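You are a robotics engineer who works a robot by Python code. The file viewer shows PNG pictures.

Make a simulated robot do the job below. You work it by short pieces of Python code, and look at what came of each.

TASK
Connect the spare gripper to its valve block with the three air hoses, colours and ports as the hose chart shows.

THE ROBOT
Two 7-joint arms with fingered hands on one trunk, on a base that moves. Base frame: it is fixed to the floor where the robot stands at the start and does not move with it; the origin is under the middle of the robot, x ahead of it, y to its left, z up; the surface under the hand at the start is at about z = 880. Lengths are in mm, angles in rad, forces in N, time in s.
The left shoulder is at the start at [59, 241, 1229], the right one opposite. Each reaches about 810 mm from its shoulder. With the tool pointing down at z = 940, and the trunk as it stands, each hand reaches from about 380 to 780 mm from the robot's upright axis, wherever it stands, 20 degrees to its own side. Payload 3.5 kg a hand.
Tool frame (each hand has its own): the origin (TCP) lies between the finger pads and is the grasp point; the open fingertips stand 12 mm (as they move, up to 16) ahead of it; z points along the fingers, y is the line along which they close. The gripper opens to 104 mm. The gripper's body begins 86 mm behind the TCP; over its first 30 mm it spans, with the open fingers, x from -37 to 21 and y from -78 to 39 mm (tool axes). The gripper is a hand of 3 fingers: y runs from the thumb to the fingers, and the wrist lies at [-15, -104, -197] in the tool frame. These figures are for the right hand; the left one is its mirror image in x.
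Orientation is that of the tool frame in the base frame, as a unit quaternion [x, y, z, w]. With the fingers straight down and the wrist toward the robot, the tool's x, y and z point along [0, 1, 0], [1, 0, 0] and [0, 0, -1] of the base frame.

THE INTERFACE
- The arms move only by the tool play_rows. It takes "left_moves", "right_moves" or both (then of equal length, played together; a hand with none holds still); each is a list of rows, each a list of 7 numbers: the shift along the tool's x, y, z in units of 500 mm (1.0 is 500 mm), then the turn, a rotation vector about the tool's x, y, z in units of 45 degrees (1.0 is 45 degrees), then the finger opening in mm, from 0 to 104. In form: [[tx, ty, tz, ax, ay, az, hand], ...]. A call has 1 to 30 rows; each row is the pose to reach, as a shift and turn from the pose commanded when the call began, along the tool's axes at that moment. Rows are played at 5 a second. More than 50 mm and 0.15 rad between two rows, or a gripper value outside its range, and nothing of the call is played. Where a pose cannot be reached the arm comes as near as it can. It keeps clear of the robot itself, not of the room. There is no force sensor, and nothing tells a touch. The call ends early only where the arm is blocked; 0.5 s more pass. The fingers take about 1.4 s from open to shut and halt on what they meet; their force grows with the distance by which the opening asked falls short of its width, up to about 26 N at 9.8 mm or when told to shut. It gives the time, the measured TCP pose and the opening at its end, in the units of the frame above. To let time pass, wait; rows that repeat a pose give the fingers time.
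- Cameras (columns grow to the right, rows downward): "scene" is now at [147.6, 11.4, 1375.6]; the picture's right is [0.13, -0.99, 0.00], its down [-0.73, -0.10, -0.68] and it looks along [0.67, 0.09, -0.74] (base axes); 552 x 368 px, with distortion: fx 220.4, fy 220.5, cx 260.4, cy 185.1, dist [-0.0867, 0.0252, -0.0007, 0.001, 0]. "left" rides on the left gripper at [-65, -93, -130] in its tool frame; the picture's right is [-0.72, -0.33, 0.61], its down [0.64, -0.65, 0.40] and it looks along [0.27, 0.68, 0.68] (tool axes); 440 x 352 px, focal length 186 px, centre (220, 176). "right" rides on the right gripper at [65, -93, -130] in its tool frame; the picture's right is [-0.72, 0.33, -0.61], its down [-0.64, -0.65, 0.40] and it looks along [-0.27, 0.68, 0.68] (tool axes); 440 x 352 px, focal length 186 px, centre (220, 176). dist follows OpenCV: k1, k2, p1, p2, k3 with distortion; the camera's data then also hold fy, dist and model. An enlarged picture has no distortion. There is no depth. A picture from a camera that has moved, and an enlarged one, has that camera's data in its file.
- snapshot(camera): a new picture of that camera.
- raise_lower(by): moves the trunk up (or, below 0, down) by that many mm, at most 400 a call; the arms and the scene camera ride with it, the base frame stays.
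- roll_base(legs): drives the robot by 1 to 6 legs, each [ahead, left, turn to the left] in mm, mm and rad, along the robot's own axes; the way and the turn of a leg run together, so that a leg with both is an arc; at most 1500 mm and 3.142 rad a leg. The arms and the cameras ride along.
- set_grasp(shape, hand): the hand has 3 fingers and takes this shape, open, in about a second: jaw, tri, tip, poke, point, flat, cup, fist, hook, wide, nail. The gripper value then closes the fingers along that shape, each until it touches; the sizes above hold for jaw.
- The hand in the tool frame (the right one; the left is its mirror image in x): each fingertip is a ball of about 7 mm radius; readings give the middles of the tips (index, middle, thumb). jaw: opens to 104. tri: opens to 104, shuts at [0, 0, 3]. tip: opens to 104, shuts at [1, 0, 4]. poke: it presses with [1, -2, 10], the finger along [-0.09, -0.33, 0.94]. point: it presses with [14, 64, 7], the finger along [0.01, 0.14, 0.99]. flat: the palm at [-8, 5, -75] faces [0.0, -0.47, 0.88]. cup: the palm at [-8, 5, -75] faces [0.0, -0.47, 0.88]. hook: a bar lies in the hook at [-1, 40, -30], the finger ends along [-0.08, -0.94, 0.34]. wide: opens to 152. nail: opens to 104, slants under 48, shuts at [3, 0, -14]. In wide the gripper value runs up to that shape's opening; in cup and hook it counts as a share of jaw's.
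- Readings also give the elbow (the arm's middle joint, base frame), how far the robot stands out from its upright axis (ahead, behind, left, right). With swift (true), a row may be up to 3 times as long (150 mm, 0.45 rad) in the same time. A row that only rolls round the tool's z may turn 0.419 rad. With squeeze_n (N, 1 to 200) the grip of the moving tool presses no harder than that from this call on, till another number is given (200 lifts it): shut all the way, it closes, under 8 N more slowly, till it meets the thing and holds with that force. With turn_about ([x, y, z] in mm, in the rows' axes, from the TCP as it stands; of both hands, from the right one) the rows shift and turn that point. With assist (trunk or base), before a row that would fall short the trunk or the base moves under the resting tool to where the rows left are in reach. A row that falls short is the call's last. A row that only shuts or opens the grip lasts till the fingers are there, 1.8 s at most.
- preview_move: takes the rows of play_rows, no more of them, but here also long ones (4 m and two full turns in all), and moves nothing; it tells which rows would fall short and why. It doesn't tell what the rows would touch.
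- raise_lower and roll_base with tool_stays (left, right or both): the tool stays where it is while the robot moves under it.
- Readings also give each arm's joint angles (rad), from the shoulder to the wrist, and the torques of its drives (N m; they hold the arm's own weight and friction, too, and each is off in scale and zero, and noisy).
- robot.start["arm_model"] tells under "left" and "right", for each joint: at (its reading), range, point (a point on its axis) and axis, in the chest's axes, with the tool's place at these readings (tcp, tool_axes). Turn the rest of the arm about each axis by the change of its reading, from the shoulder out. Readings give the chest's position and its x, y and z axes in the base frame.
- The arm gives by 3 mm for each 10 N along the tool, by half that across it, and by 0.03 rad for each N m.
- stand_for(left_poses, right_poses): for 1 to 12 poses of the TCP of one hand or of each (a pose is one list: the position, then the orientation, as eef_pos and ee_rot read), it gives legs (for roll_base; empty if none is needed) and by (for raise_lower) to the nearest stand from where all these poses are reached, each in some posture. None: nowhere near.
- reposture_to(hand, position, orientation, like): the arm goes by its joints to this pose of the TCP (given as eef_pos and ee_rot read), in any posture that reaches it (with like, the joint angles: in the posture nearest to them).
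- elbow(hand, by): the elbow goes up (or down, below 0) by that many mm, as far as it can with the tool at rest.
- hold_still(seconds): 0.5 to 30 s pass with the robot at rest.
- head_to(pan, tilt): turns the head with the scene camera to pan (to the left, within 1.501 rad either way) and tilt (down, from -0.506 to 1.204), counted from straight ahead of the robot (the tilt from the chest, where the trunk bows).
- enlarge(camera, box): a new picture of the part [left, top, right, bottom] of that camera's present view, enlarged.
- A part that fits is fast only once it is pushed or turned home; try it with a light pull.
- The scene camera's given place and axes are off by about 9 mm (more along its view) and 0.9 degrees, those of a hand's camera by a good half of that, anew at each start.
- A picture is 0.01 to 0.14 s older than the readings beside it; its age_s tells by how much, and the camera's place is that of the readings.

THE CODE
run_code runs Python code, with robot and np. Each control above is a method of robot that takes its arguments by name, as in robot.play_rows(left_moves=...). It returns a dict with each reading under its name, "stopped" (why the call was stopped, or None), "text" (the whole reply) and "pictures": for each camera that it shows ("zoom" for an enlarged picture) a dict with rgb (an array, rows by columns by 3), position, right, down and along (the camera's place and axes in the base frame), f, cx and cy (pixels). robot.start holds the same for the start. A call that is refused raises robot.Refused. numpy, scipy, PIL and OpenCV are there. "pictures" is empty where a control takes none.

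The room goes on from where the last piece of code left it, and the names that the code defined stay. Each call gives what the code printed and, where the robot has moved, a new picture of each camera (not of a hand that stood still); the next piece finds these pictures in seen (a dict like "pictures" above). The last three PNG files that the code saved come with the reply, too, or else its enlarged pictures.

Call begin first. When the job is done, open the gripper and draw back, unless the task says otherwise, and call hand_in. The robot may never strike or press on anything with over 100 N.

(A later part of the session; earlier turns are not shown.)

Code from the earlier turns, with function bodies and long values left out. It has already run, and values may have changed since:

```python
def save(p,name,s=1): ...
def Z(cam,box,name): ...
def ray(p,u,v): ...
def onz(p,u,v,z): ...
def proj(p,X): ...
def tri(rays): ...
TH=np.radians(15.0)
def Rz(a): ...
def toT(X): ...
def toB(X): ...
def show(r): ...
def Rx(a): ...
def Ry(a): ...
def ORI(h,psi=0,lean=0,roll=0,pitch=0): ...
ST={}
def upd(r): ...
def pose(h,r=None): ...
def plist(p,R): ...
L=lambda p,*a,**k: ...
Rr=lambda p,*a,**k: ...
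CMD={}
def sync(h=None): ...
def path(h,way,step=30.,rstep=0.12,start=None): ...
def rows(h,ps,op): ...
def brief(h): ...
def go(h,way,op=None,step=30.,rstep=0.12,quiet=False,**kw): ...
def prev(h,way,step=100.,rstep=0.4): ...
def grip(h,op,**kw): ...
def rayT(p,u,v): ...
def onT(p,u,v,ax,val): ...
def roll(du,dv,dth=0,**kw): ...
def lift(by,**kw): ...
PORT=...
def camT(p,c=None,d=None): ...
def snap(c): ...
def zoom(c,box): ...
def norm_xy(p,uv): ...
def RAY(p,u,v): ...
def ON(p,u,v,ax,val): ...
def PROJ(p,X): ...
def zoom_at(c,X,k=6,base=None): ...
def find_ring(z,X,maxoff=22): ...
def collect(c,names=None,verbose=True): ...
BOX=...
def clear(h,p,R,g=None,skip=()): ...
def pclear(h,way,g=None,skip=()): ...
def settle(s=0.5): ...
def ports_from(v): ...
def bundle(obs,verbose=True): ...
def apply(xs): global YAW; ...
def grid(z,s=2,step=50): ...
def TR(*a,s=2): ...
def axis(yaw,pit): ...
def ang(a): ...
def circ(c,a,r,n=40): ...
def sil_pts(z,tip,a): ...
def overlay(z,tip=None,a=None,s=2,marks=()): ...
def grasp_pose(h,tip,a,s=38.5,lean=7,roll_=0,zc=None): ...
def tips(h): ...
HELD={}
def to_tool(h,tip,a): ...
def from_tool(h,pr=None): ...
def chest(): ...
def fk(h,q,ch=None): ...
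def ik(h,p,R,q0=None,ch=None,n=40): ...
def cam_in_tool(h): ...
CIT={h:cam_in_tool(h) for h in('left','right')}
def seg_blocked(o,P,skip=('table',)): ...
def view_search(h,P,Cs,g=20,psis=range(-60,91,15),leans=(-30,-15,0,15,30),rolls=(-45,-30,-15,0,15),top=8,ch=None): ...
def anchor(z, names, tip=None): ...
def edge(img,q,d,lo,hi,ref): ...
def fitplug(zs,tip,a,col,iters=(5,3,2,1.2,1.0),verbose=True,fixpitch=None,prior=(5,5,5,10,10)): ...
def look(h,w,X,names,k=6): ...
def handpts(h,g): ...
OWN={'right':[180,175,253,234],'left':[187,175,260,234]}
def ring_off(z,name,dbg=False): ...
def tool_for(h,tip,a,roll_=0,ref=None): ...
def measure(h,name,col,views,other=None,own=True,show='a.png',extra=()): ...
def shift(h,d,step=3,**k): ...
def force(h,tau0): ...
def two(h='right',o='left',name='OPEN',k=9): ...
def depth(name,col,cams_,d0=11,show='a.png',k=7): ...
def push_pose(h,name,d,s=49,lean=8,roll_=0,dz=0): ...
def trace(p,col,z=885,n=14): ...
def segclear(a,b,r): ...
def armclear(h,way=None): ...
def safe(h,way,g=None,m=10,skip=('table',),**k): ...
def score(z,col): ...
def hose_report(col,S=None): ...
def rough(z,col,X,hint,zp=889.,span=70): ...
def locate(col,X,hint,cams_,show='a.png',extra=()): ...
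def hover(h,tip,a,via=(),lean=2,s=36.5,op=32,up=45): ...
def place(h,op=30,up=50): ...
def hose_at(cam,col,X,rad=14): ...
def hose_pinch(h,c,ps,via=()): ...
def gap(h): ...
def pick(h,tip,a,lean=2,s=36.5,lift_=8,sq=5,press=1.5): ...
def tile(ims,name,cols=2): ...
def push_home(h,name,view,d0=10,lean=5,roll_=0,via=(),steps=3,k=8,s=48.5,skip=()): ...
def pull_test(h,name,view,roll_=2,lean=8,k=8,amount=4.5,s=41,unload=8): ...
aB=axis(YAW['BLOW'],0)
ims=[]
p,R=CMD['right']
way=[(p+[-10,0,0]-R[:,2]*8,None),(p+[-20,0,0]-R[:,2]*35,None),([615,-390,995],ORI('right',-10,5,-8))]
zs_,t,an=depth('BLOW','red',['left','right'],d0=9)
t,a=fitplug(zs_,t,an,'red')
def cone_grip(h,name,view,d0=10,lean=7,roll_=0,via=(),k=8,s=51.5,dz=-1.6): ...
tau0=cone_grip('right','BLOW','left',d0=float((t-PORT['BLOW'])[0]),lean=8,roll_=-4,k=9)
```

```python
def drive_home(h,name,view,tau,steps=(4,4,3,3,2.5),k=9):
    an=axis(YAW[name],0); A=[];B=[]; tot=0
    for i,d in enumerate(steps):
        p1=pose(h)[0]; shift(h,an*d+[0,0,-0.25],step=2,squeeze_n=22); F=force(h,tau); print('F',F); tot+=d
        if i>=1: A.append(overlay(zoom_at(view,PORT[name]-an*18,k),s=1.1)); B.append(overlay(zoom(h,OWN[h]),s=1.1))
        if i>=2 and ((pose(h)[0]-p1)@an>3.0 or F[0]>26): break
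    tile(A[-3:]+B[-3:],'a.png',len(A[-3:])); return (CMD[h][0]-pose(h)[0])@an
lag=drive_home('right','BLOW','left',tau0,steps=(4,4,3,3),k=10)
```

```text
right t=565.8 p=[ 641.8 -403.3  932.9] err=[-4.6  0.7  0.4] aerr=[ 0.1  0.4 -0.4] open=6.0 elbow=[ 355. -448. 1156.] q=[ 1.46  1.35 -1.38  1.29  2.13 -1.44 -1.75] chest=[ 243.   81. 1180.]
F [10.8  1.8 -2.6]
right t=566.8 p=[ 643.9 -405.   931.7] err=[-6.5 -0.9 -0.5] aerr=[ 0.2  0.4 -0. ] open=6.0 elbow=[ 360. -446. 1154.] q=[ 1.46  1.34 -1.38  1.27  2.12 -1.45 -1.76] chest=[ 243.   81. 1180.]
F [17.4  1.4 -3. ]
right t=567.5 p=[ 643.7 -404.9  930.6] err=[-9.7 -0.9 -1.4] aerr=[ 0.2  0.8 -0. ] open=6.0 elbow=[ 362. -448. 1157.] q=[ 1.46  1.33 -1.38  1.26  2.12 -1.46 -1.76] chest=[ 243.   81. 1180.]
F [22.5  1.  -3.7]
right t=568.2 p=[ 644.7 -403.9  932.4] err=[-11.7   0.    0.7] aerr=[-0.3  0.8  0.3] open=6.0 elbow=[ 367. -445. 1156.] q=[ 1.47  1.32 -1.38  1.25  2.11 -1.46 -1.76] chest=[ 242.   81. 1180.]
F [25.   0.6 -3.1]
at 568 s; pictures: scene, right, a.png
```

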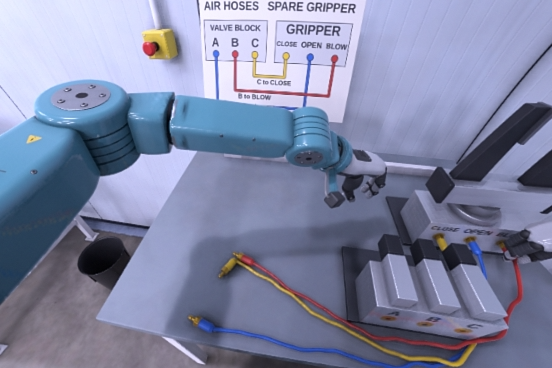

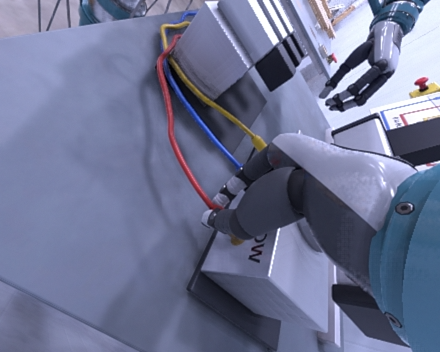

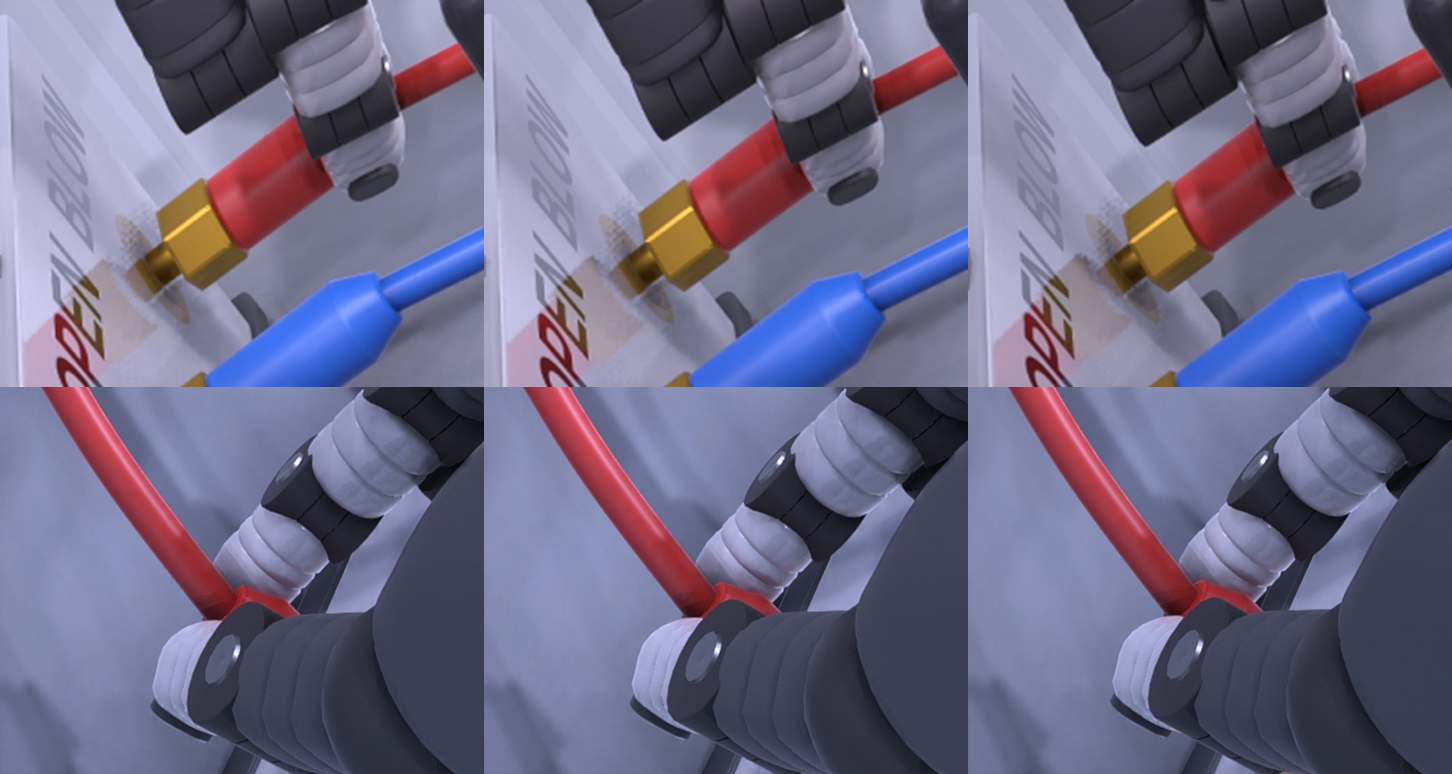

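```python
ims=[]
shift('right',-aB*5+[0,0,1.0],step=2); shift('right',[0,0,1.5],step=2); print(force('right',tau0)); two(name='BLOW',k=10)
shift('right',aB*3.5,step=2); print(force('right',tau0)); two(name='BLOW',k=10)
tile(ims,'a.png')
```

```text
right t=568.9 p=[ 644.7 -404.9  931.9] err=[-6.7 -0.8 -0.8] aerr=[-0.4  0.5  0.2] open=6.0 elbow=[ 362. -445. 1156.] q=[ 1.46  1.33 -1.38  1.27  2.11 -1.46 -1.76] chest=[ 242.   81. 1180.]
right t=569.3 p=[ 643.9 -404.2  933. ] err=[-7.5 -0.2 -1.2] aerr=[-0.4  0.5  0.2] open=6.0 elbow=[ 363. -448. 1157.] q=[ 1.47  1.34 -1.37  1.27  2.11 -1.46 -1.76] chest=[ 243.   81. 1180.]
[16.5  0.5 -1.3]
right t=570.4 p=[ 649.  -404.1  933.7] err=[-5.9 -0.2 -0.5] aerr=[-0.4  0.5  0.2] open=6.0 elbow=[ 367. -445. 1155.] q=[ 1.47  1.32 -1.37  1.25  2.11 -1.46 -1.76] chest=[ 243.   81. 1180.]
[17.8  0.8 -2. ]
at 571 s; pictures: scene, right, a.png
```

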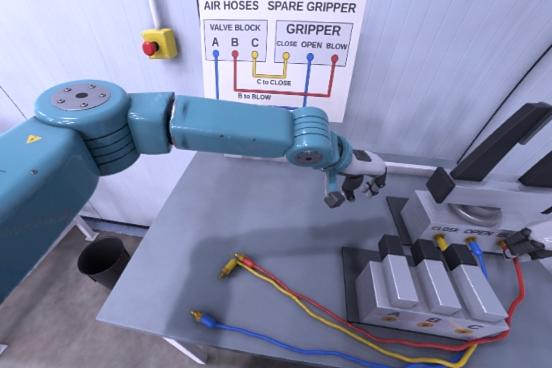

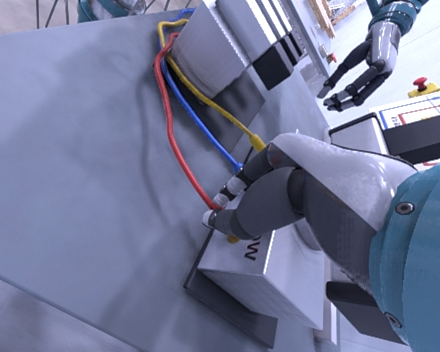

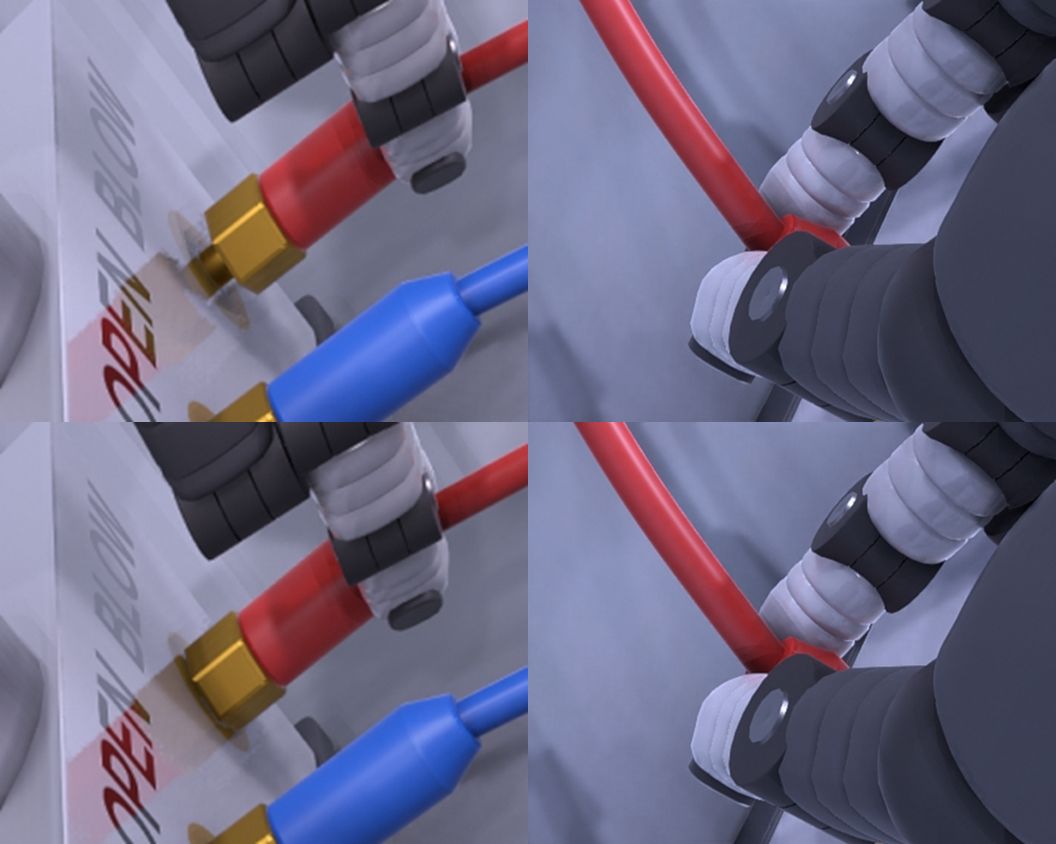

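```python
pull_test('right','BLOW','left',roll_=-4,lean=9,k=10,unload=6)
```

```text
(8.1, 'grip', 4)
right t=579.5 p=[ 656.3 -405.1  932.3] err=[ 0.9 -1.1 -1.2] aerr=[0.1 0.  0.1] open=11.2 elbow=[ 367. -446. 1156.] q=[ 1.46  1.32 -1.36  1.24  2.12 -1.44 -1.77] chest=[ 245.   80. 1178.]
right t=581.0 p=[ 654.2 -404.3  934. ] err=[ 3.2 -0.3  0.5] aerr=[ 0.2 -0.3 -0.2] open=10.6 elbow=[ 361. -445. 1158.] q=[ 1.46  1.33 -1.36  1.26  2.12 -1.43 -1.77] chest=[ 245.   80. 1178.]
pull F [-6.5  2.2 -0.9]
at 585 s; pictures: scene, right, c.png
```

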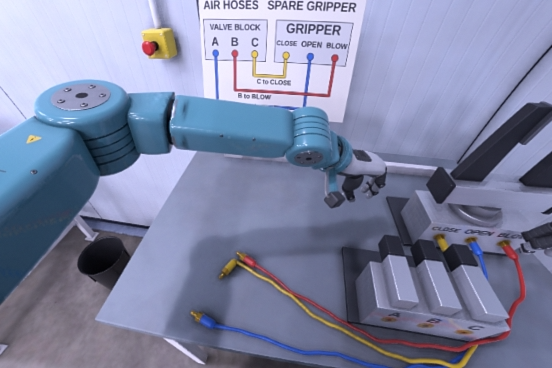

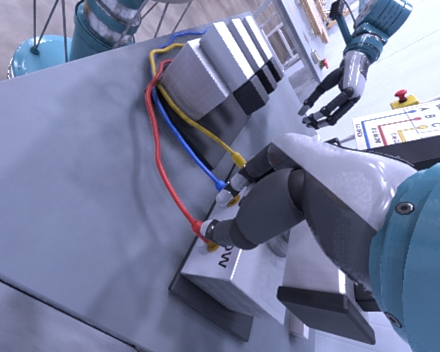

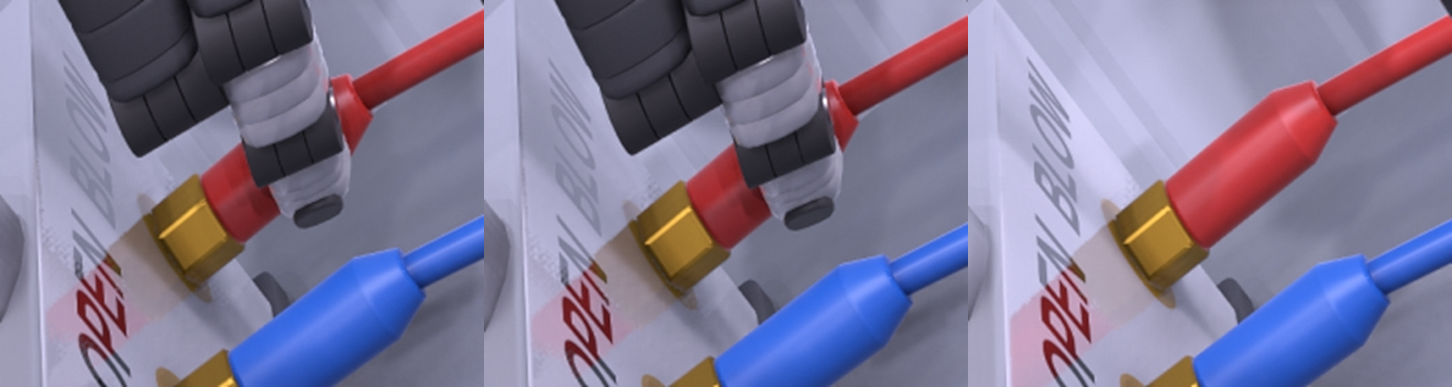

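```python
sync()
safe('right',[([600,-385,1020],ORI('right',-20,5,-8)),([570,-340,1060],ORI('right',-40,0,0))],step=25,quiet=True)
safe('left',[([690,60,1040],ORI('left',50,5,0)),([640,260,1030],ORI('left',70,0,0))],step=35,quiet=True); settle()
S=snap('scene'); print([ON(S,*uv,2,889).round(0) for uv in((203,319),(229,268),(245,259))])
z=zoom_at('left',[530,180,889],2.2); save(z,'a.png',2)
```

```text
clear hand (31.5, 'grip', 1) arm ((42, 'wall'), np.float64(0.1))
clear hand (93.4, 'solA', 3) arm ((199, 'solA'), np.float64(0.1))
[array([460., 210., 889.]), array([563., 188., 889.]), array([589., 159., 889.])]
at 590 s; pictures: scene, right, left, a.png
```

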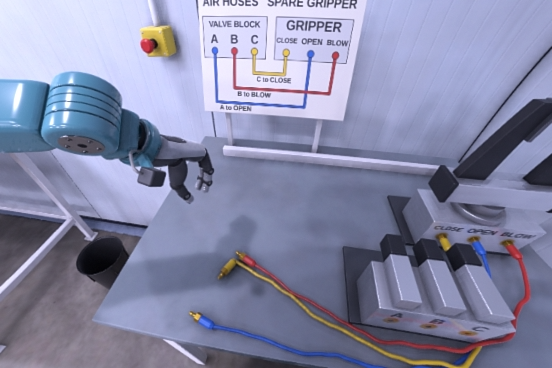

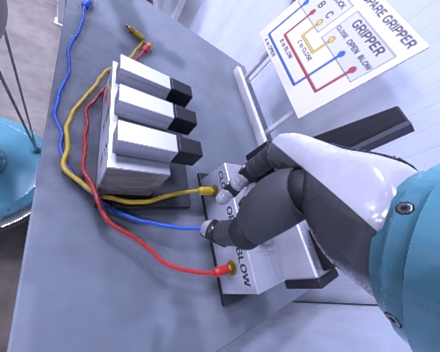

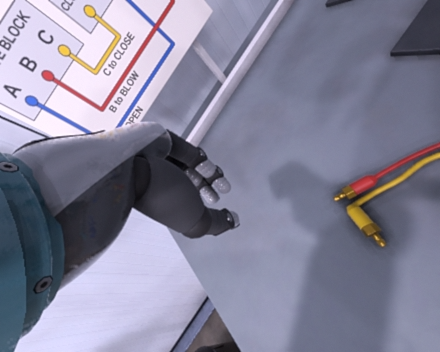

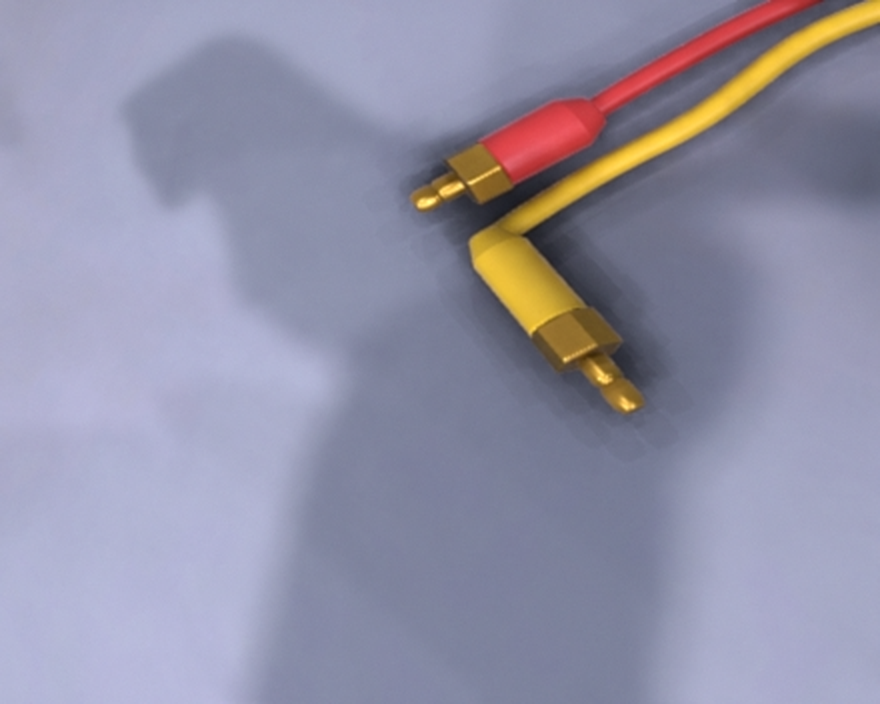

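```python
zl1=zoom_at('left',[563,188,889],5); zs1=zoom_at('scene',[563,188,889],8)
t0=ON(z,636/2,405/2,2,889); t1=ON(z,485/2,238/2,2,889); a0=(t0-t1)/np.linalg.norm(t0-t1); print(t0,t1,ang(a0))
yL=fitplug([zl1,zs1],t0,a0,'yellow',fixpitch=0,prior=(8,8,0.5,15,5),iters=(3,2,1.2,1.0))
tile([overlay(q,*yL,1.2) for q in(zl1,zs1)],'a.png')
safe('left',[([620,480,1080],ORI('left',60,0,0))],step=40,quiet=True)
c=yL[0]-yL[1]*35.5; psr=ang(yL[1])[0]-180; Rg=ORI('right',psr,0,2.5); pg=np.r_[c[:2],889.4]-Rg@[0,0,3.3]
way=[([590,-100,1080],ORI('right',-35,0,0)),([580,100,1020],ORI('right',-20,0,0)),(pg+[0,0,40],Rg),(pg,Rg),([585,215,897],ORI('right',-95,0,2.5))]
print(pg,psr,pclear('right',way,30,('table',)),armclear('right',way)); prev('right',way)
```

```text
[539.09 202.42 889.  ] [584.443 181.5   889.   ] (np.float64(155.23738396079344), np.float64(0.0))
   left off [-1.3 -0. ] {'boot': (26, -0.07, 0.14), 'hex': (7, -0.29, 0.11), 'nose': (8, -0.13, 0.03), 'tip': (3, 0.03, 0.0)}
   scene off [-0.3  0.5] {'boot': (26, -0.11, 0.14), 'hex': (7, 0.24, 0.1), 'nose': (7, 0.16, 0.02), 'tip': (3, -0.02, 0.0)}
tip [537.94 203.27 889.26] yaw,pitch [153.15   0.04] sd [0.46 0.57 0.48 0.18 0.1 ]
clear hand (318.3, 'bar', 1) arm ((259, 'table'), np.float64(0.1))
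[569.547 187.111 892.697] -26.85063825392635 (46.5, 'solC', 0) ((-16, 'solA'), np.float64(0.1))
preview right 12 : every row is in reach
right fingertips at the last pose, as now bent (base frame): [[528.0, 362.0, 895.0], [505.0, 349.0, 945.0], [489.0, 355.0, 895.0]]
at 592 s; pictures: scene, left, a.png
```

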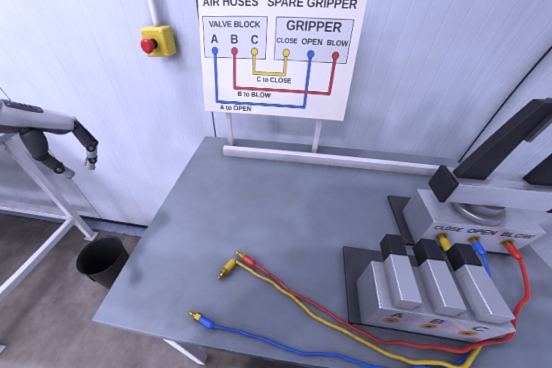

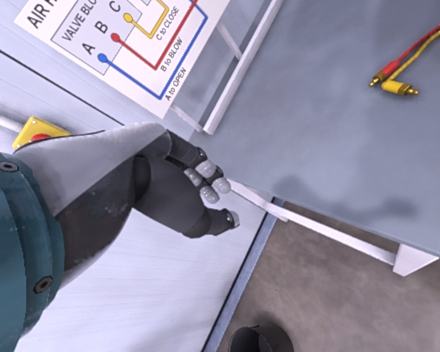

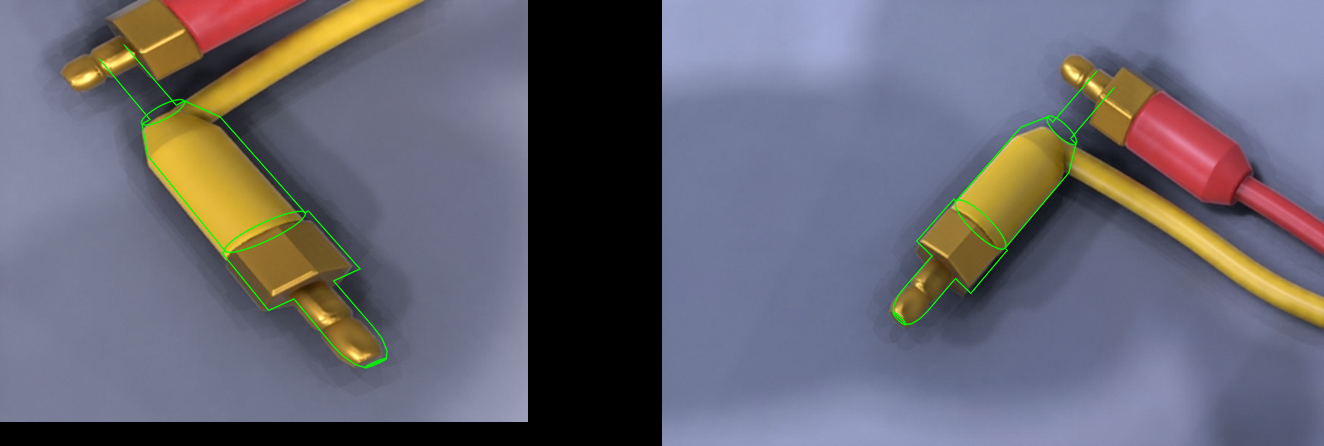

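```python
safe('right',way[:2],step=30); r=upd(robot.elbow(hand='right',by=60)); settle(); brief('right')
upd(robot.set_grasp(shape='tri',hand='right')); grip('right',28,quiet=True); sync('right')
print(armclear('right'),armclear('right',way[2:])); 
safe('right',[way[2]],step=20); settle(); print(armclear('right'),armclear('right',way[3:]))
```

```text
clear hand (46.9, 'solC', 0) arm ((42, 'wall'), np.float64(0.0))
right t=595.8 p=[ 577.    99.7 1020.8] err=[-3.  -0.3  0.8] aerr=[ 0.2  0.2 -0. ] open=22.9 elbow=[ 545. -283. 1172.] q=[ 1.72  0.5  -1.38  2.12  1.4  -1.14  0.45] chest=[ 246.   80. 1172.]
right t=597.5 p=[ 577.    99.9 1021.1] err=[-3.  -0.1  1.1] aerr=[ 0.1  0.2 -0. ] open=22.9 elbow=[ 534. -283. 1234.] q=[ 1.98  0.52 -1.66  2.12  1.5  -0.9   0.48] chest=[ 246.   80. 1172.]
((111, 'gfingL'), np.float64(0.0)) ((38, 'solA'), np.float64(0.1))
clear hand (145.5, 'valve', 5) arm ((86, 'gfingL'), np.float64(0.0))
right t=602.7 p=[571.1 186.8 933.2] err=[ 1.5 -0.4  0.5] aerr=[ 0.1 -0.2  0.4] open=26.2 elbow=[ 565. -194. 1179.] q=[ 1.78  0.21 -1.76  2.01  0.99 -0.9   0.93] chest=[ 246.   80. 1172.]
((88, 'gfingL'), np.float64(0.0)) ((34, 'solA'), np.float64(0.1))
at 603 s; pictures: scene, right
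```

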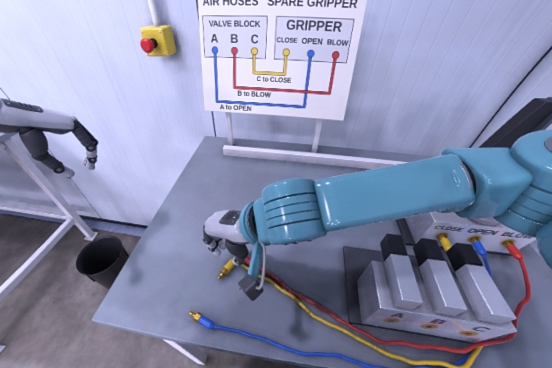

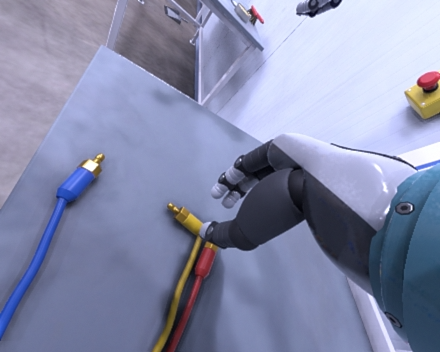

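```python
sync('right'); go('right',[(pg+[0,0,12],Rg)],step=12,quiet=True); go('right',[(pg+[0,0,-1.5],Rg)],step=4); grip('right',20,quiet=True); grip('right',0,squeeze_n=7,quiet=True); settle(); print(gap('right'))
shift('right',[0,0,6],step=3,quiet=True); im=zoom('right',[170,160,270,240])['rgb']
safe('right',[([556,190,897],ORI('right',-45,0,2.5)),([556,203,897],ORI('right',-102,0,2.5))],step=8,rstep=0.1,g=15)
place('right',op=28,up=45)
safe('right',[([590,60,1040],ORI('right',-70,0,0))],step=25); settle(); save(im,'a.png')
```

```text
right t=605.4 p=[570.5 184.9 893. ] err=[ 1.  -2.2  1.8] aerr=[ 0.1  0.4 -0.2] open=26.2 elbow=[ 569. -194. 1147.] q=[ 1.68  0.2  -1.81  1.98  0.87 -0.88  0.96] chest=[ 246.   80. 1172.]
25.2
clear hand (139.2, 'valve', 16) arm ((25, 'solA'), np.float64(0.3))
right t=611.8 p=[558.2 202.3 897.5] err=[ 2.2 -0.7  0.5] aerr=[ 0.  -0.3 -0.4] open=12.4 elbow=[ 535.  -51. 1079.] q=[ 1.42 -0.27 -1.64  1.73  0.68 -2.02  2.07] chest=[ 246.   81. 1172.]
right t=615.0 p=[557.  202.9 937.2] err=[ 1.  -0.1 -1. ] aerr=[-0.  -0.2 -0.5] open=29.7 elbow=[ 544.  -52. 1125.] q=[ 1.58 -0.28 -1.61  1.76  0.85 -2.01  2.12] chest=[ 245.   81. 1173.]
clear hand (128.5, 'valve', 2) arm ((68, 'solA'), np.float64(0.2))
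right t=617.1 p=[ 588.5   59.4 1040.4] err=[-1.5 -0.6  0.4] aerr=[ 0.1  0.1 -0.2] open=29.7 elbow=[ 550. -266. 1225.] q=[ 1.92  0.45 -1.47  2.28  1.18 -1.55  1.5 ] chest=[ 247.   81. 1170.]
at 618 s; pictures: scene, right, a.png
```

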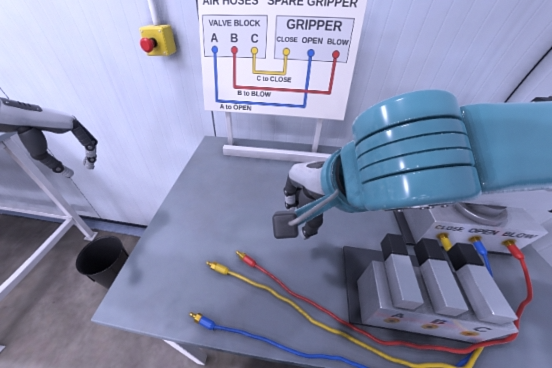

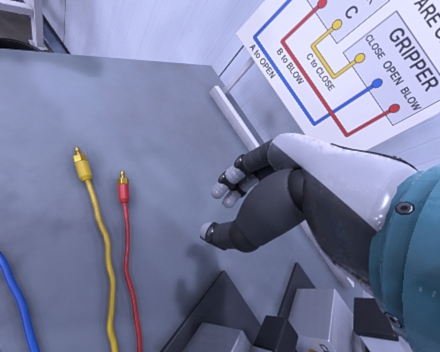

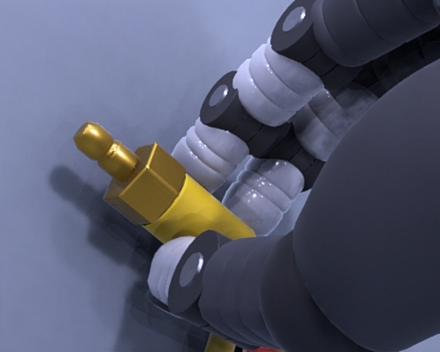

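```python
c0,Rc0=chest(); x,y,hd=ST['robot x, y, heading']; b0=np.r_[toT([x,y,0])[:2],0]
def chest_at(u,v,th,dz=0):
    Rr_=Rz(np.radians(th)); return (np.array([u,v,dz])+Rr_@(c0-b0),Rr_@Rc0)
Lposes={'blue':([460,200,892],ORI('left',60,2,-2.5)),'yel':([556,203,892],ORI('left',80,2,-2.5)),'red':([589,155,892],ORI('left',60,2,-2.5)),
'A':([470,-105,934],ORI('left',-2,2,5)),'B':([468,-165,934],ORI('left',-2,2,5)),'C':([466,-225,934],ORI('left',-2,2,5)),'Cpre':([430,-225,975],ORI('left',10,2,5))}
for cand in[(20,60,0),(20,40,-15),(0,60,-20),(40,60,-20),(40,30,-10)]:
    ch=chest_at(*cand); out=[]; q=None
    for n,(p,R) in Lposes.items():
        q,e,J=ik('left',np.array(p,float),R,q,ch=ch,n=80); out.append(f"{n}:{e:.0f}/q2={q[1]:.2f}/q4={q[3]:.2f}")
    print(cand,' '.join(out))
ch=chest_at(40,50,-15)
for P in(PORT['A'],PORT['C']):
    print('port',P)
    res=view_search('right',P+[-8,0,0],[(u,v,z) for u in(420,445) for v in(-400,-440) for z in(1030,1070)],top=3,ch=ch,rolls=(-45,-30,-15,0))
    res=view_search('right',P+[-8,0,0],[(u,v,z) for u in(420,445) for v in(P[1]-110,P[1]-160) for z in(1200,1250)],top=3,ch=ch)
```

```text
(20, 60, 0) blue:0/q2=0.91/q4=2.33 yel:0/q2=0.71/q4=1.99 red:0/q2=0.59/q4=1.76 A:0/q2=-0.10/q4=1.28 B:0/q2=-0.32/q4=0.99 C:53/q2=-0.35/q4=0.91 Cpre:49/q2=-0.35/q4=1.09
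(20, 40, -15) blue:17/q2=1.43/q4=2.46 yel:0/q2=1.19/q4=2.25 red:0/q2=1.06/q4=2.05 A:0/q2=0.29/q4=1.72 B:0/q2=0.11/q4=1.51 C:0/q2=-0.08/q4=1.24 Cpre:0/q2=-0.12/q4=1.45
(0, 60, -20) blue:16/q2=1.49/q4=2.46 yel:0/q2=1.25/q4=2.24 red:0/q2=1.12/q4=2.04 A:0/q2=0.35/q4=1.68 B:0/q2=0.17/q4=1.47 C:0/q2=-0.02/q4=1.19 Cpre:0/q2=-0.06/q4=1.41
(40, 60, -20) blue:44/q2=1.53/q4=2.46 yel:0/q2=1.27/q4=2.39 red:0/q2=1.15/q4=2.20 A:0/q2=0.28/q4=1.83 B:0/q2=0.12/q4=1.62 C:0/q2=-0.04/q4=1.35 Cpre:0/q2=-0.12/q4=1.53
(40, 30, -10) blue:18/q2=1.33/q4=2.46 yel:0/q2=1.10/q4=2.26 red:0/q2=0.98/q4=2.06 A:0/q2=0.20/q4=1.72 B:0/q2=0.02/q4=1.51 C:0/q2=-0.17/q4=1.24 Cpre:0/q2=-0.20/q4=1.45
port [ 492.508 -105.384  931.231]
[ 420. -400. 1070.] [ 563. -354.  962.] (-45, 0, 15) 494 (53.3, 'wall', 16) (134, -122) [ 1.58  0.94 -1.47  1.32  2.19 -0.88 -0.95]
[ 420. -400. 1070.] [ 538. -325.  949.] (-45, -15, 15) 510 (35.0, 'valve', 0) (102, -71) [ 1.5   0.88 -1.4   1.21  2.32 -1.07 -0.93]
[ 420. -400. 1070.] [ 534. -322.  947.] (-60, -30, 15) 511 (34.7, 'wall', 16) (129, -37) [ 1.42  0.91 -1.36  1.21  2.4  -1.02 -0.74]
[ 420.    -215.384 1200.   ] [ 535. -255. 1061.] (-75, 0, 0) 407 (41.6, 'solC', 0) (168, -4) [ 1.86  0.83 -1.44  1.8   1.41 -1.19  0.49]
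[ 420.    -215.384 1250.   ] [ 535. -255. 1111.] (-75, 0, 0) 421 (91.6, 'solC', 0) (168, 12) [ 1.94  0.79 -1.38  1.73  1.49 -1.29  0.46]
[ 420.    -215.384 1200.   ] [ 542. -224. 1061.] (-60, 0, 0) 425 (41.6, 'solC', 1) (133, 0) [ 1.84  0.76 -1.43  1.71  1.56 -1.14  0.2 ]
port [ 489.02  -224.915  931.231]
[ 420. -400. 1070.] [ 542. -409.  931.] (-60, 0, 0) 489 (39.6, 'table', 0) (147, -129) [ 1.65  0.97 -1.58  1.35  1.85 -0.91 -0.52]
[ 420. -400. 1070.] [ 553. -358.  949.] (-60, -15, 15) 499 (36.3, 'wall', 16) (143, -30) [ 1.51  0.97 -1.44  1.29  2.25 -0.86 -0.74]
[ 420. -400. 1070.] [ 540. -377.  931.] (-45, 0, 0) 497 (39.6, 'table', 0) (87, -100) [ 1.63  0.91 -1.54  1.3   1.97 -1.02 -0.8 ]
[ 420.    -334.915 1200.   ] [ 542. -344. 1061.] (-60, 0, 0) 464 (89.8, 'solC', 0) (137, 0) [ 1.83  0.92 -1.41  1.5   1.74 -1.17 -0.2 ]
[ 420.    -334.915 1250.   ] [ 542. -344. 1111.] (-60, 0, 0) 476 (116.3, 'wall', 16) (141, 14) [ 1.9   0.87 -1.35  1.43  1.76 -1.29 -0.2 ]
[ 445.    -334.915 1200.   ] [ 567. -344. 1061.] (-60, 0, 0) 486 (89.8, 'solC', 0) (161, 5) [ 1.83  0.83 -1.41  1.37  1.74 -1.18 -0.25]
at 618 s; pictures: none, as the robot has not moved
```

```python
safe('right',[([640,-60,1100],ORI('right',-60,0,0))],step=30); print(ST['stands out'])
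r=upd(robot.roll_base(legs=[[-172,-34,0],[0,0,float(np.radians(-10))]])); sync(); x,y,hd=r['robot x, y, heading']; print(toT([x,y,0]),np.degrees(hd-TH),r['stopped']); settle(); brief('left'); brief('right'); print(armclear('right'))
robot.head_to(pan=0.15,tilt=0.85); settle()
VRLO=([560,-345,985],ORI('right',-45,0,18)); VRHI=lambda n:([540,PORT[n][1]-119,1065],ORI('right',-60,0,0))
way=[([535,-225,1065],ORI('right',-60,0,0))]; prev('right',way); safe('right',way,op=20,step=30); settle()
collect('right',['A','B','C']); collect('scene',['A','B','C'])
```

```text
clear hand (81.5, 'solA', 2) arm ((117, 'gfingL'), np.float64(0.0))
right t=619.1 p=[ 639.   -59.9 1101.2] err=[-1.   0.1  1.2] aerr=[-0.2 -0.  -0.4] open=29.7 elbow=[ 470. -381. 1218.] q=[ 1.93  0.9  -1.32  2.18  1.45 -1.38  0.81] chest=[ 246.   80. 1172.]
[509.0, 240.0, 603.0, 527.0]
[14.776 47.805  0.   ] -9.786084064309508 None
left t=622.1 p=[ 510.8  364.2 1078.3] err=[ 0.2 -0.1 -0.1] aerr=[ 0.   0.  -0.3] open=18.4 elbow=[ 209.  564. 1180.] q=[ 2.24  1.59 -1.7   1.98  1.78 -1.27 -0.11] chest=[  72.   36. 1173.]
right t=622.1 p=[ 435.1 -172.2 1100. ] err=[0.1 0.1 0.1] aerr=[0. 0. 0.] open=29.7 elbow=[ 215. -456. 1217.] q=[ 1.93  0.9  -1.32  2.19  1.45 -1.38  0.82] chest=[  72.   36. 1173.]
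((49, 'wall'), np.float64(0.0))
preview right 2 : every row is in reach
right fingertips at the last pose, as now bent (base frame): [[583.0, -57.0, 1061.0], [596.0, -68.0, 1061.0], [560.0, -93.0, 1062.0]]
clear hand (45.5, 'solC', 1) arm ((48, 'wall'), np.float64(0.1))
right t=624.9 p=[ 536.2 -225.  1063.6] err=[ 1.2  0.  -1.4] aerr=[ 0.   0.3 -0. ] open=22.7 elbow=[ 236. -446. 1186.] q=[ 1.77  0.84 -1.32  1.72  1.52 -1.21  0.2 ] chest=[  72.   36. 1173.]
right 29 A[-106.2  933.6] r10.8/0.59; C[-225.2  932.3] r11.0/0.54
scene 30 A[-105.1  930.6] r11.7/0.27; B[-165.   930.5] r11.8/0.22; C[-225.   930.3] r11.9/0.26
at 625 s; pictures: scene, right, left, 1269_zoom.png, 1270_zoom.png, 1271_zoom.png
```

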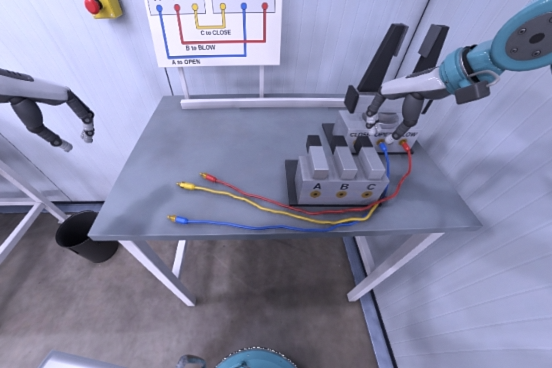

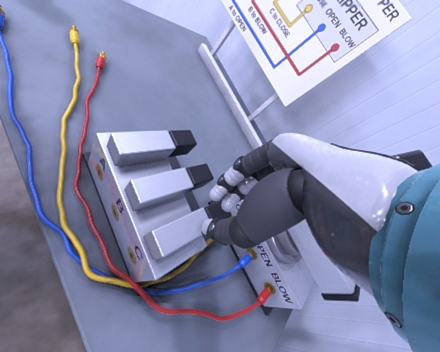

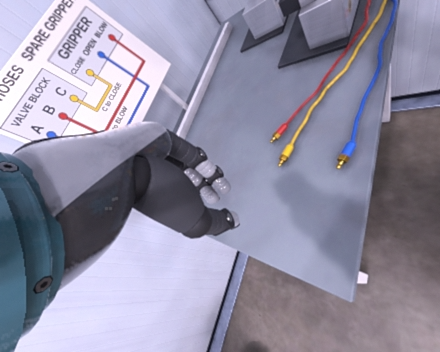

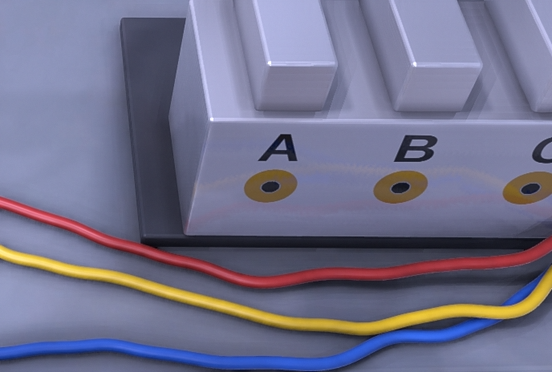

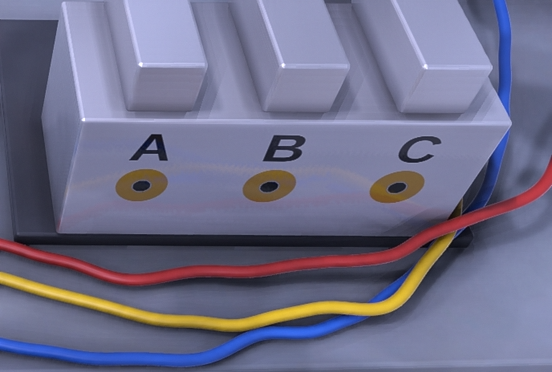

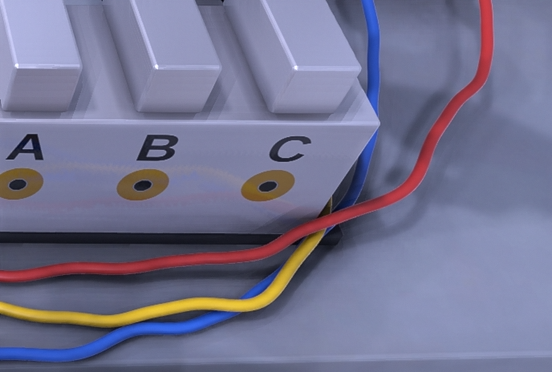

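```python
S=snap('scene'); X=ON(S,178,220,2,889); print(X)
bL=locate('blue',X,65,['left','scene'],'b.png')
pg,Rg=grasp_pose('left',bL[0],bL[1],s=35.5,lean=2,roll_=-2.5); prev('left',[(pg+[0,0,50],Rg),(pg,Rg)])
```

```text
[455.59  209.591 889.   ]
   left off [-0.3  0.4] {'boot': (26, 0.05, 0.06), 'cone': (3, 0.06, 0.05), 'hex': (7, -0.53, 0.3), 'nose': (8, -0.02, 0.02), 'junc': (6, -0.03, 0.24)}
   scene off [0.5 0.6] {'boot': (26, -0.08, 0.03), 'cone': (3, -0.05, 0.0), 'hex': (6, -0.04, 0.07), 'nose': (5, 0.3, 0.03), 'junc': (6, -0.06, 0.07), 'tip': (3, 0.43, 0.0)}
tip [466.18 238.27 888.73] yaw,pitch [74.36  0.  ] sd [0.52 0.59 0.45 0.14 0.1 ]
preview left 4 : left hand would fall short: row 3, 4 (row 3: joint 4 at its end (1 is at the shoulder); short by 47.0 mm and 0.087 rad; the last pose is in reach with the trunk moved by 50.0 mm; with assist the robot looks for a place from which the rows are in reach)
left fingertips at the last pose, as now bent (base frame): [[404.0, 306.0, 889.0], [405.0, 324.0, 890.0], [370.0, 316.0, 889.0]]
at 625 s; pictures: scene, b.png
```

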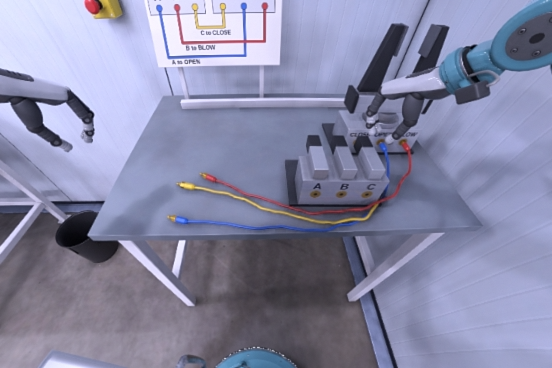

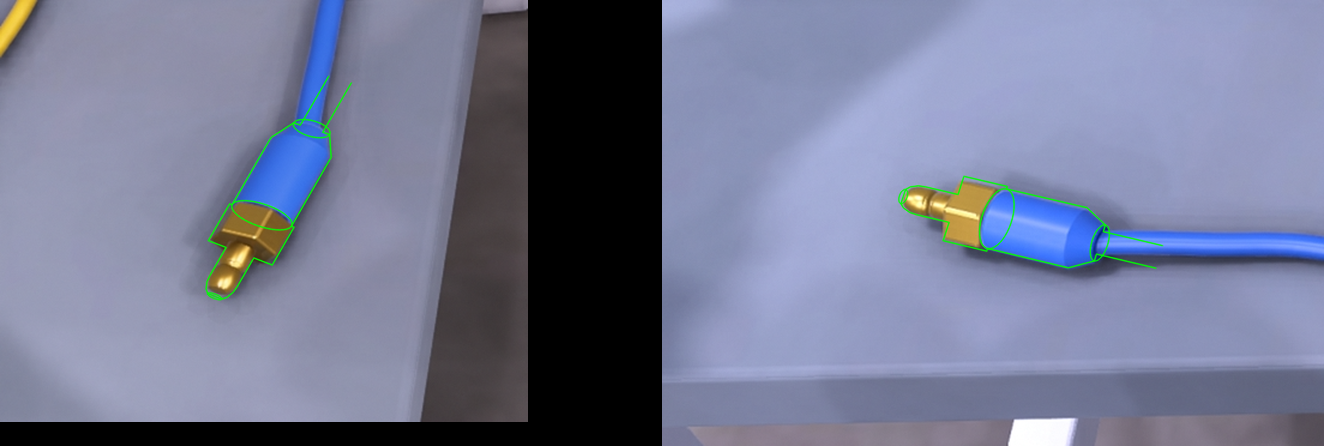

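```python
lift(70); settle()
aA=axis(YAW['A'],0); HELD['left']=(np.array([36.,0,4.5]),np.array([1,0,0.0]))
preA=tool_for('left',PORT['A']-aA*12,axis(YAW['A'],2),8)
r=prev('left',[(pg+[0,0,45],Rg),(pg,Rg),([475,120,905],ORI('left',50,2,0)),([455,0,925],ORI('left',20,2,5)),preA,tool_for('left',PORT['A']+aA*16,axis(YAW['A'],2),8),tool_for('left',PORT['C']-aA*12,axis(YAW['A'],2),8),tool_for('left',PORT['C']+aA*20,axis(YAW['A'],2),8)])
```

```text
chest [  52.4   39.5 1243. ] [0.1   0.009 0.995] None [-336.0, 418.0]
preview left 14 : every row is in reach
left fingertips at the last pose, as now bent (base frame): [[511.0, -113.0, 927.0], [528.0, -109.0, 927.0], [511.0, -77.0, 933.0]]
at 628 s; pictures: scene, right, left
```

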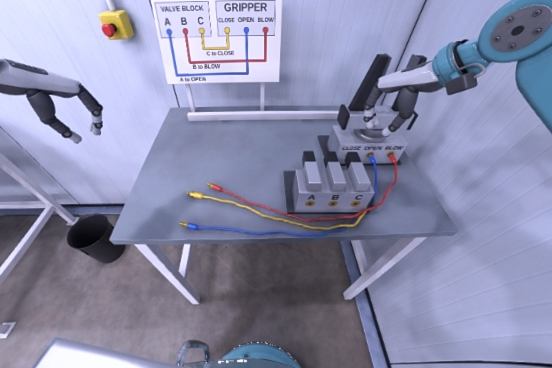

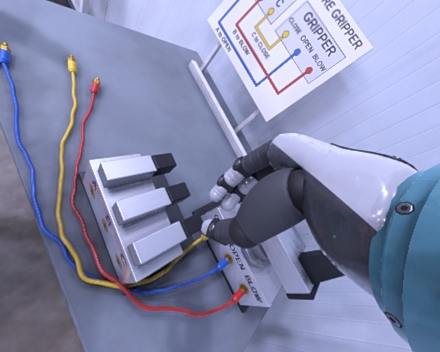

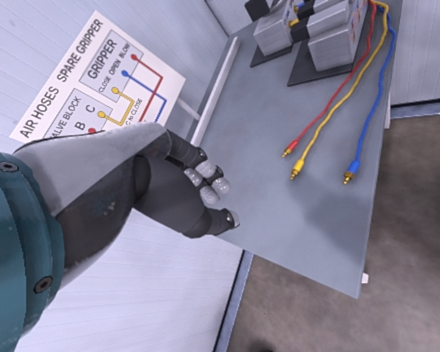

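```python
VRHI=lambda n:([566,PORT[n][1]-125,1065],ORI('right',-60,0,0))
VRLO=([590,-345,972],ORI('right',-48,0,20))
print(clear('right',np.array(VRLO[0]),VRLO[1],20),VRLO[0]+VRLO[1]@CIT['right'][0]); prev('right',[VRHI('A'),([575,-340,1050],None),VRLO])
safe('right',[VRHI('A')],step=30,quiet=True)
hover('left',*bL,via=[([470,260,1000],ORI('left',70,0,0))],up=50,s=35.5)
t2=locate('blue',bL[0]-bL[1]*30,74,['left'],None); print(t2[0]-bL[0])
if np.linalg.norm(t2[0]-bL[0])<3: bL=((bL[0]+t2[0])/2,t2[1])
ims=pick('left',*bL,s=35.5,press=2.4,sq=8); print(ST['left_fingertips']); tile(ims,'a.png',3)
```

```text
(38.4, 'plugOPEN', 1) [ 438.545 -389.417 1067.982]
preview right 5 : every row is in reach
right fingertips at the last pose, as now bent (base frame): [[661.0, -160.0, 972.0], [676.0, -170.0, 972.0], [651.0, -193.0, 961.0]]
clear hand (45.5, 'solC', 0) arm ((96, 'wall'), np.float64(0.0))
clear hand (236.3, 'vplate', 0) arm ((216, 'table'), np.float64(0.1))
   left off [0.5 0.4] {'boot': (26, 0.07, 0.02), 'cone': (3, -0.02, 0.01), 'hex': (1, 0.02, 0.0), 'junc': (6, -0.01, 0.07)}
tip [467.51 239.74 888.71] yaw,pitch [74.01  0.01] sd [0.84 0.79 0.47 0.41 0.1 ]
[ 1.332  1.474 -0.011]
left t=636.2 p=[457.5 204.6 891.4] err=[ 0.6 -0.3  1.1] aerr=[-0.1  0.2 -0. ] open=19.5 elbow=[ 287.  506. 1154.] q=[ 1.08  1.13 -1.56  2.32  0.34 -1.18  1.34] chest=[  53.   39. 1242.]
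[[470.6, 192.7, 887.5], [474.4, 209.2, 889.5], [445.7, 207.5, 889.5]]
gap 26.3 17.0
left t=639.9 p=[456.5 203.7 899.8] err=[-0.4 -1.1 -0.9] aerr=[0.  0.2 0.1] open=16.9 elbow=[ 289.  507. 1157.] q=[ 1.1   1.13 -1.54  2.34  0.36 -1.19  1.33] chest=[  53.   39. 1242.]
gap 26.3 held (array([35.903,  0.   ,  3.811]), array([ 0.999, -0.   ,  0.033]))
[[-7.8, 15.1, 4.2], [8.3, 14.5, 2.9], [0.5, -11.5, 1.7]]
at 640 s; pictures: scene, right, left, a.png
```

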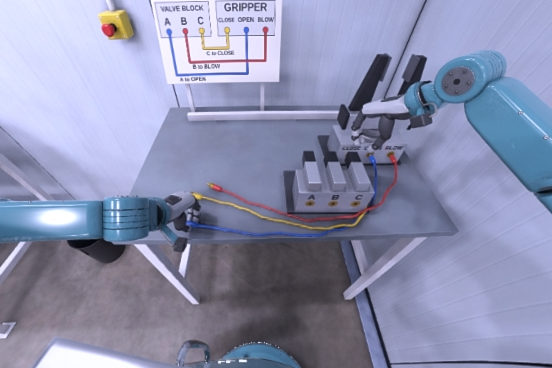

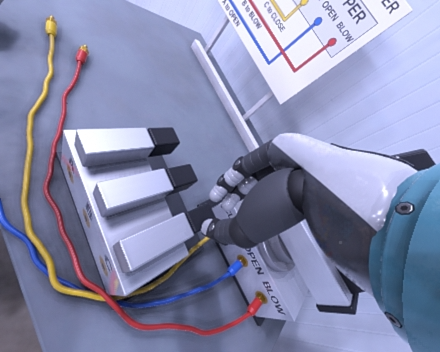

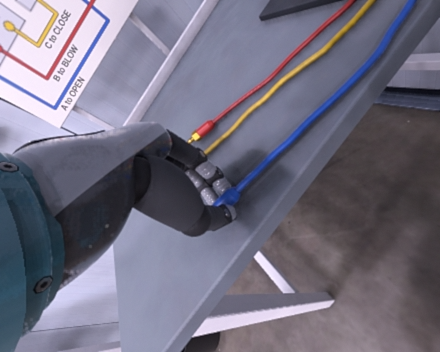

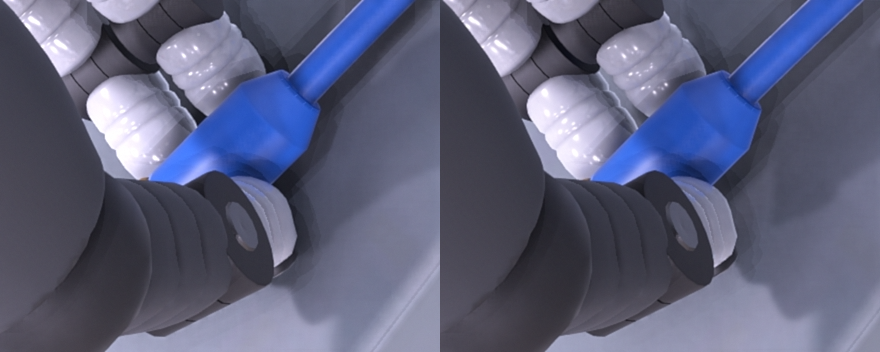

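```python
HELD['left']=(np.array([36.,1.5,4.0]),np.array([1,0,0.0]))
preA=tool_for('left',PORT['A']-aA*13,axis(YAW['A'],2),8); print(preA[0])
ims=[]
safe('left',[([465,150,920],ORI('left',55,2,0)),([465,70,935],ORI('left',35,2,3))],g=14,step=12); ims+=[snap('scene')['rgb'],zoom('left',OWN['left'])['rgb']]
safe('left',[([452,-10,940],ORI('left',15,2,5))],g=14,step=12); ims+=[snap('scene')['rgb'],zoom('left',OWN['left'])['rgb']]
tile(ims,'a.png'); print(gap('left'))
```

```text
[ 443.433 -103.023  934.142]
clear hand (99.6, 'valve', 6) arm ((183, 'table'), np.float64(0.1))
left t=646.0 p=[465.9  70.  933.8] err=[ 0.9  0.  -1.2] aerr=[-0.2 -0.1  0.2] open=14.0 elbow=[ 369.  427. 1174.] q=[ 1.38  0.78 -1.6   2.08  0.9  -0.99  0.65] chest=[  53.   39. 1242.]
clear hand (27.0, 'valve', 7) arm ((176, 'solA'), np.float64(0.0))
left t=648.1 p=[451.3 -10.3 939.1] err=[-0.7 -0.3 -0.9] aerr=[-0.1  0.1  0.2] open=14.2 elbow=[ 400.  350. 1180.] q=[ 1.46  0.52 -1.63  1.88  1.16 -0.94  0.3 ] chest=[  54.   38. 1242.]
25.6
at 648 s; pictures: scene, left, a.png
```

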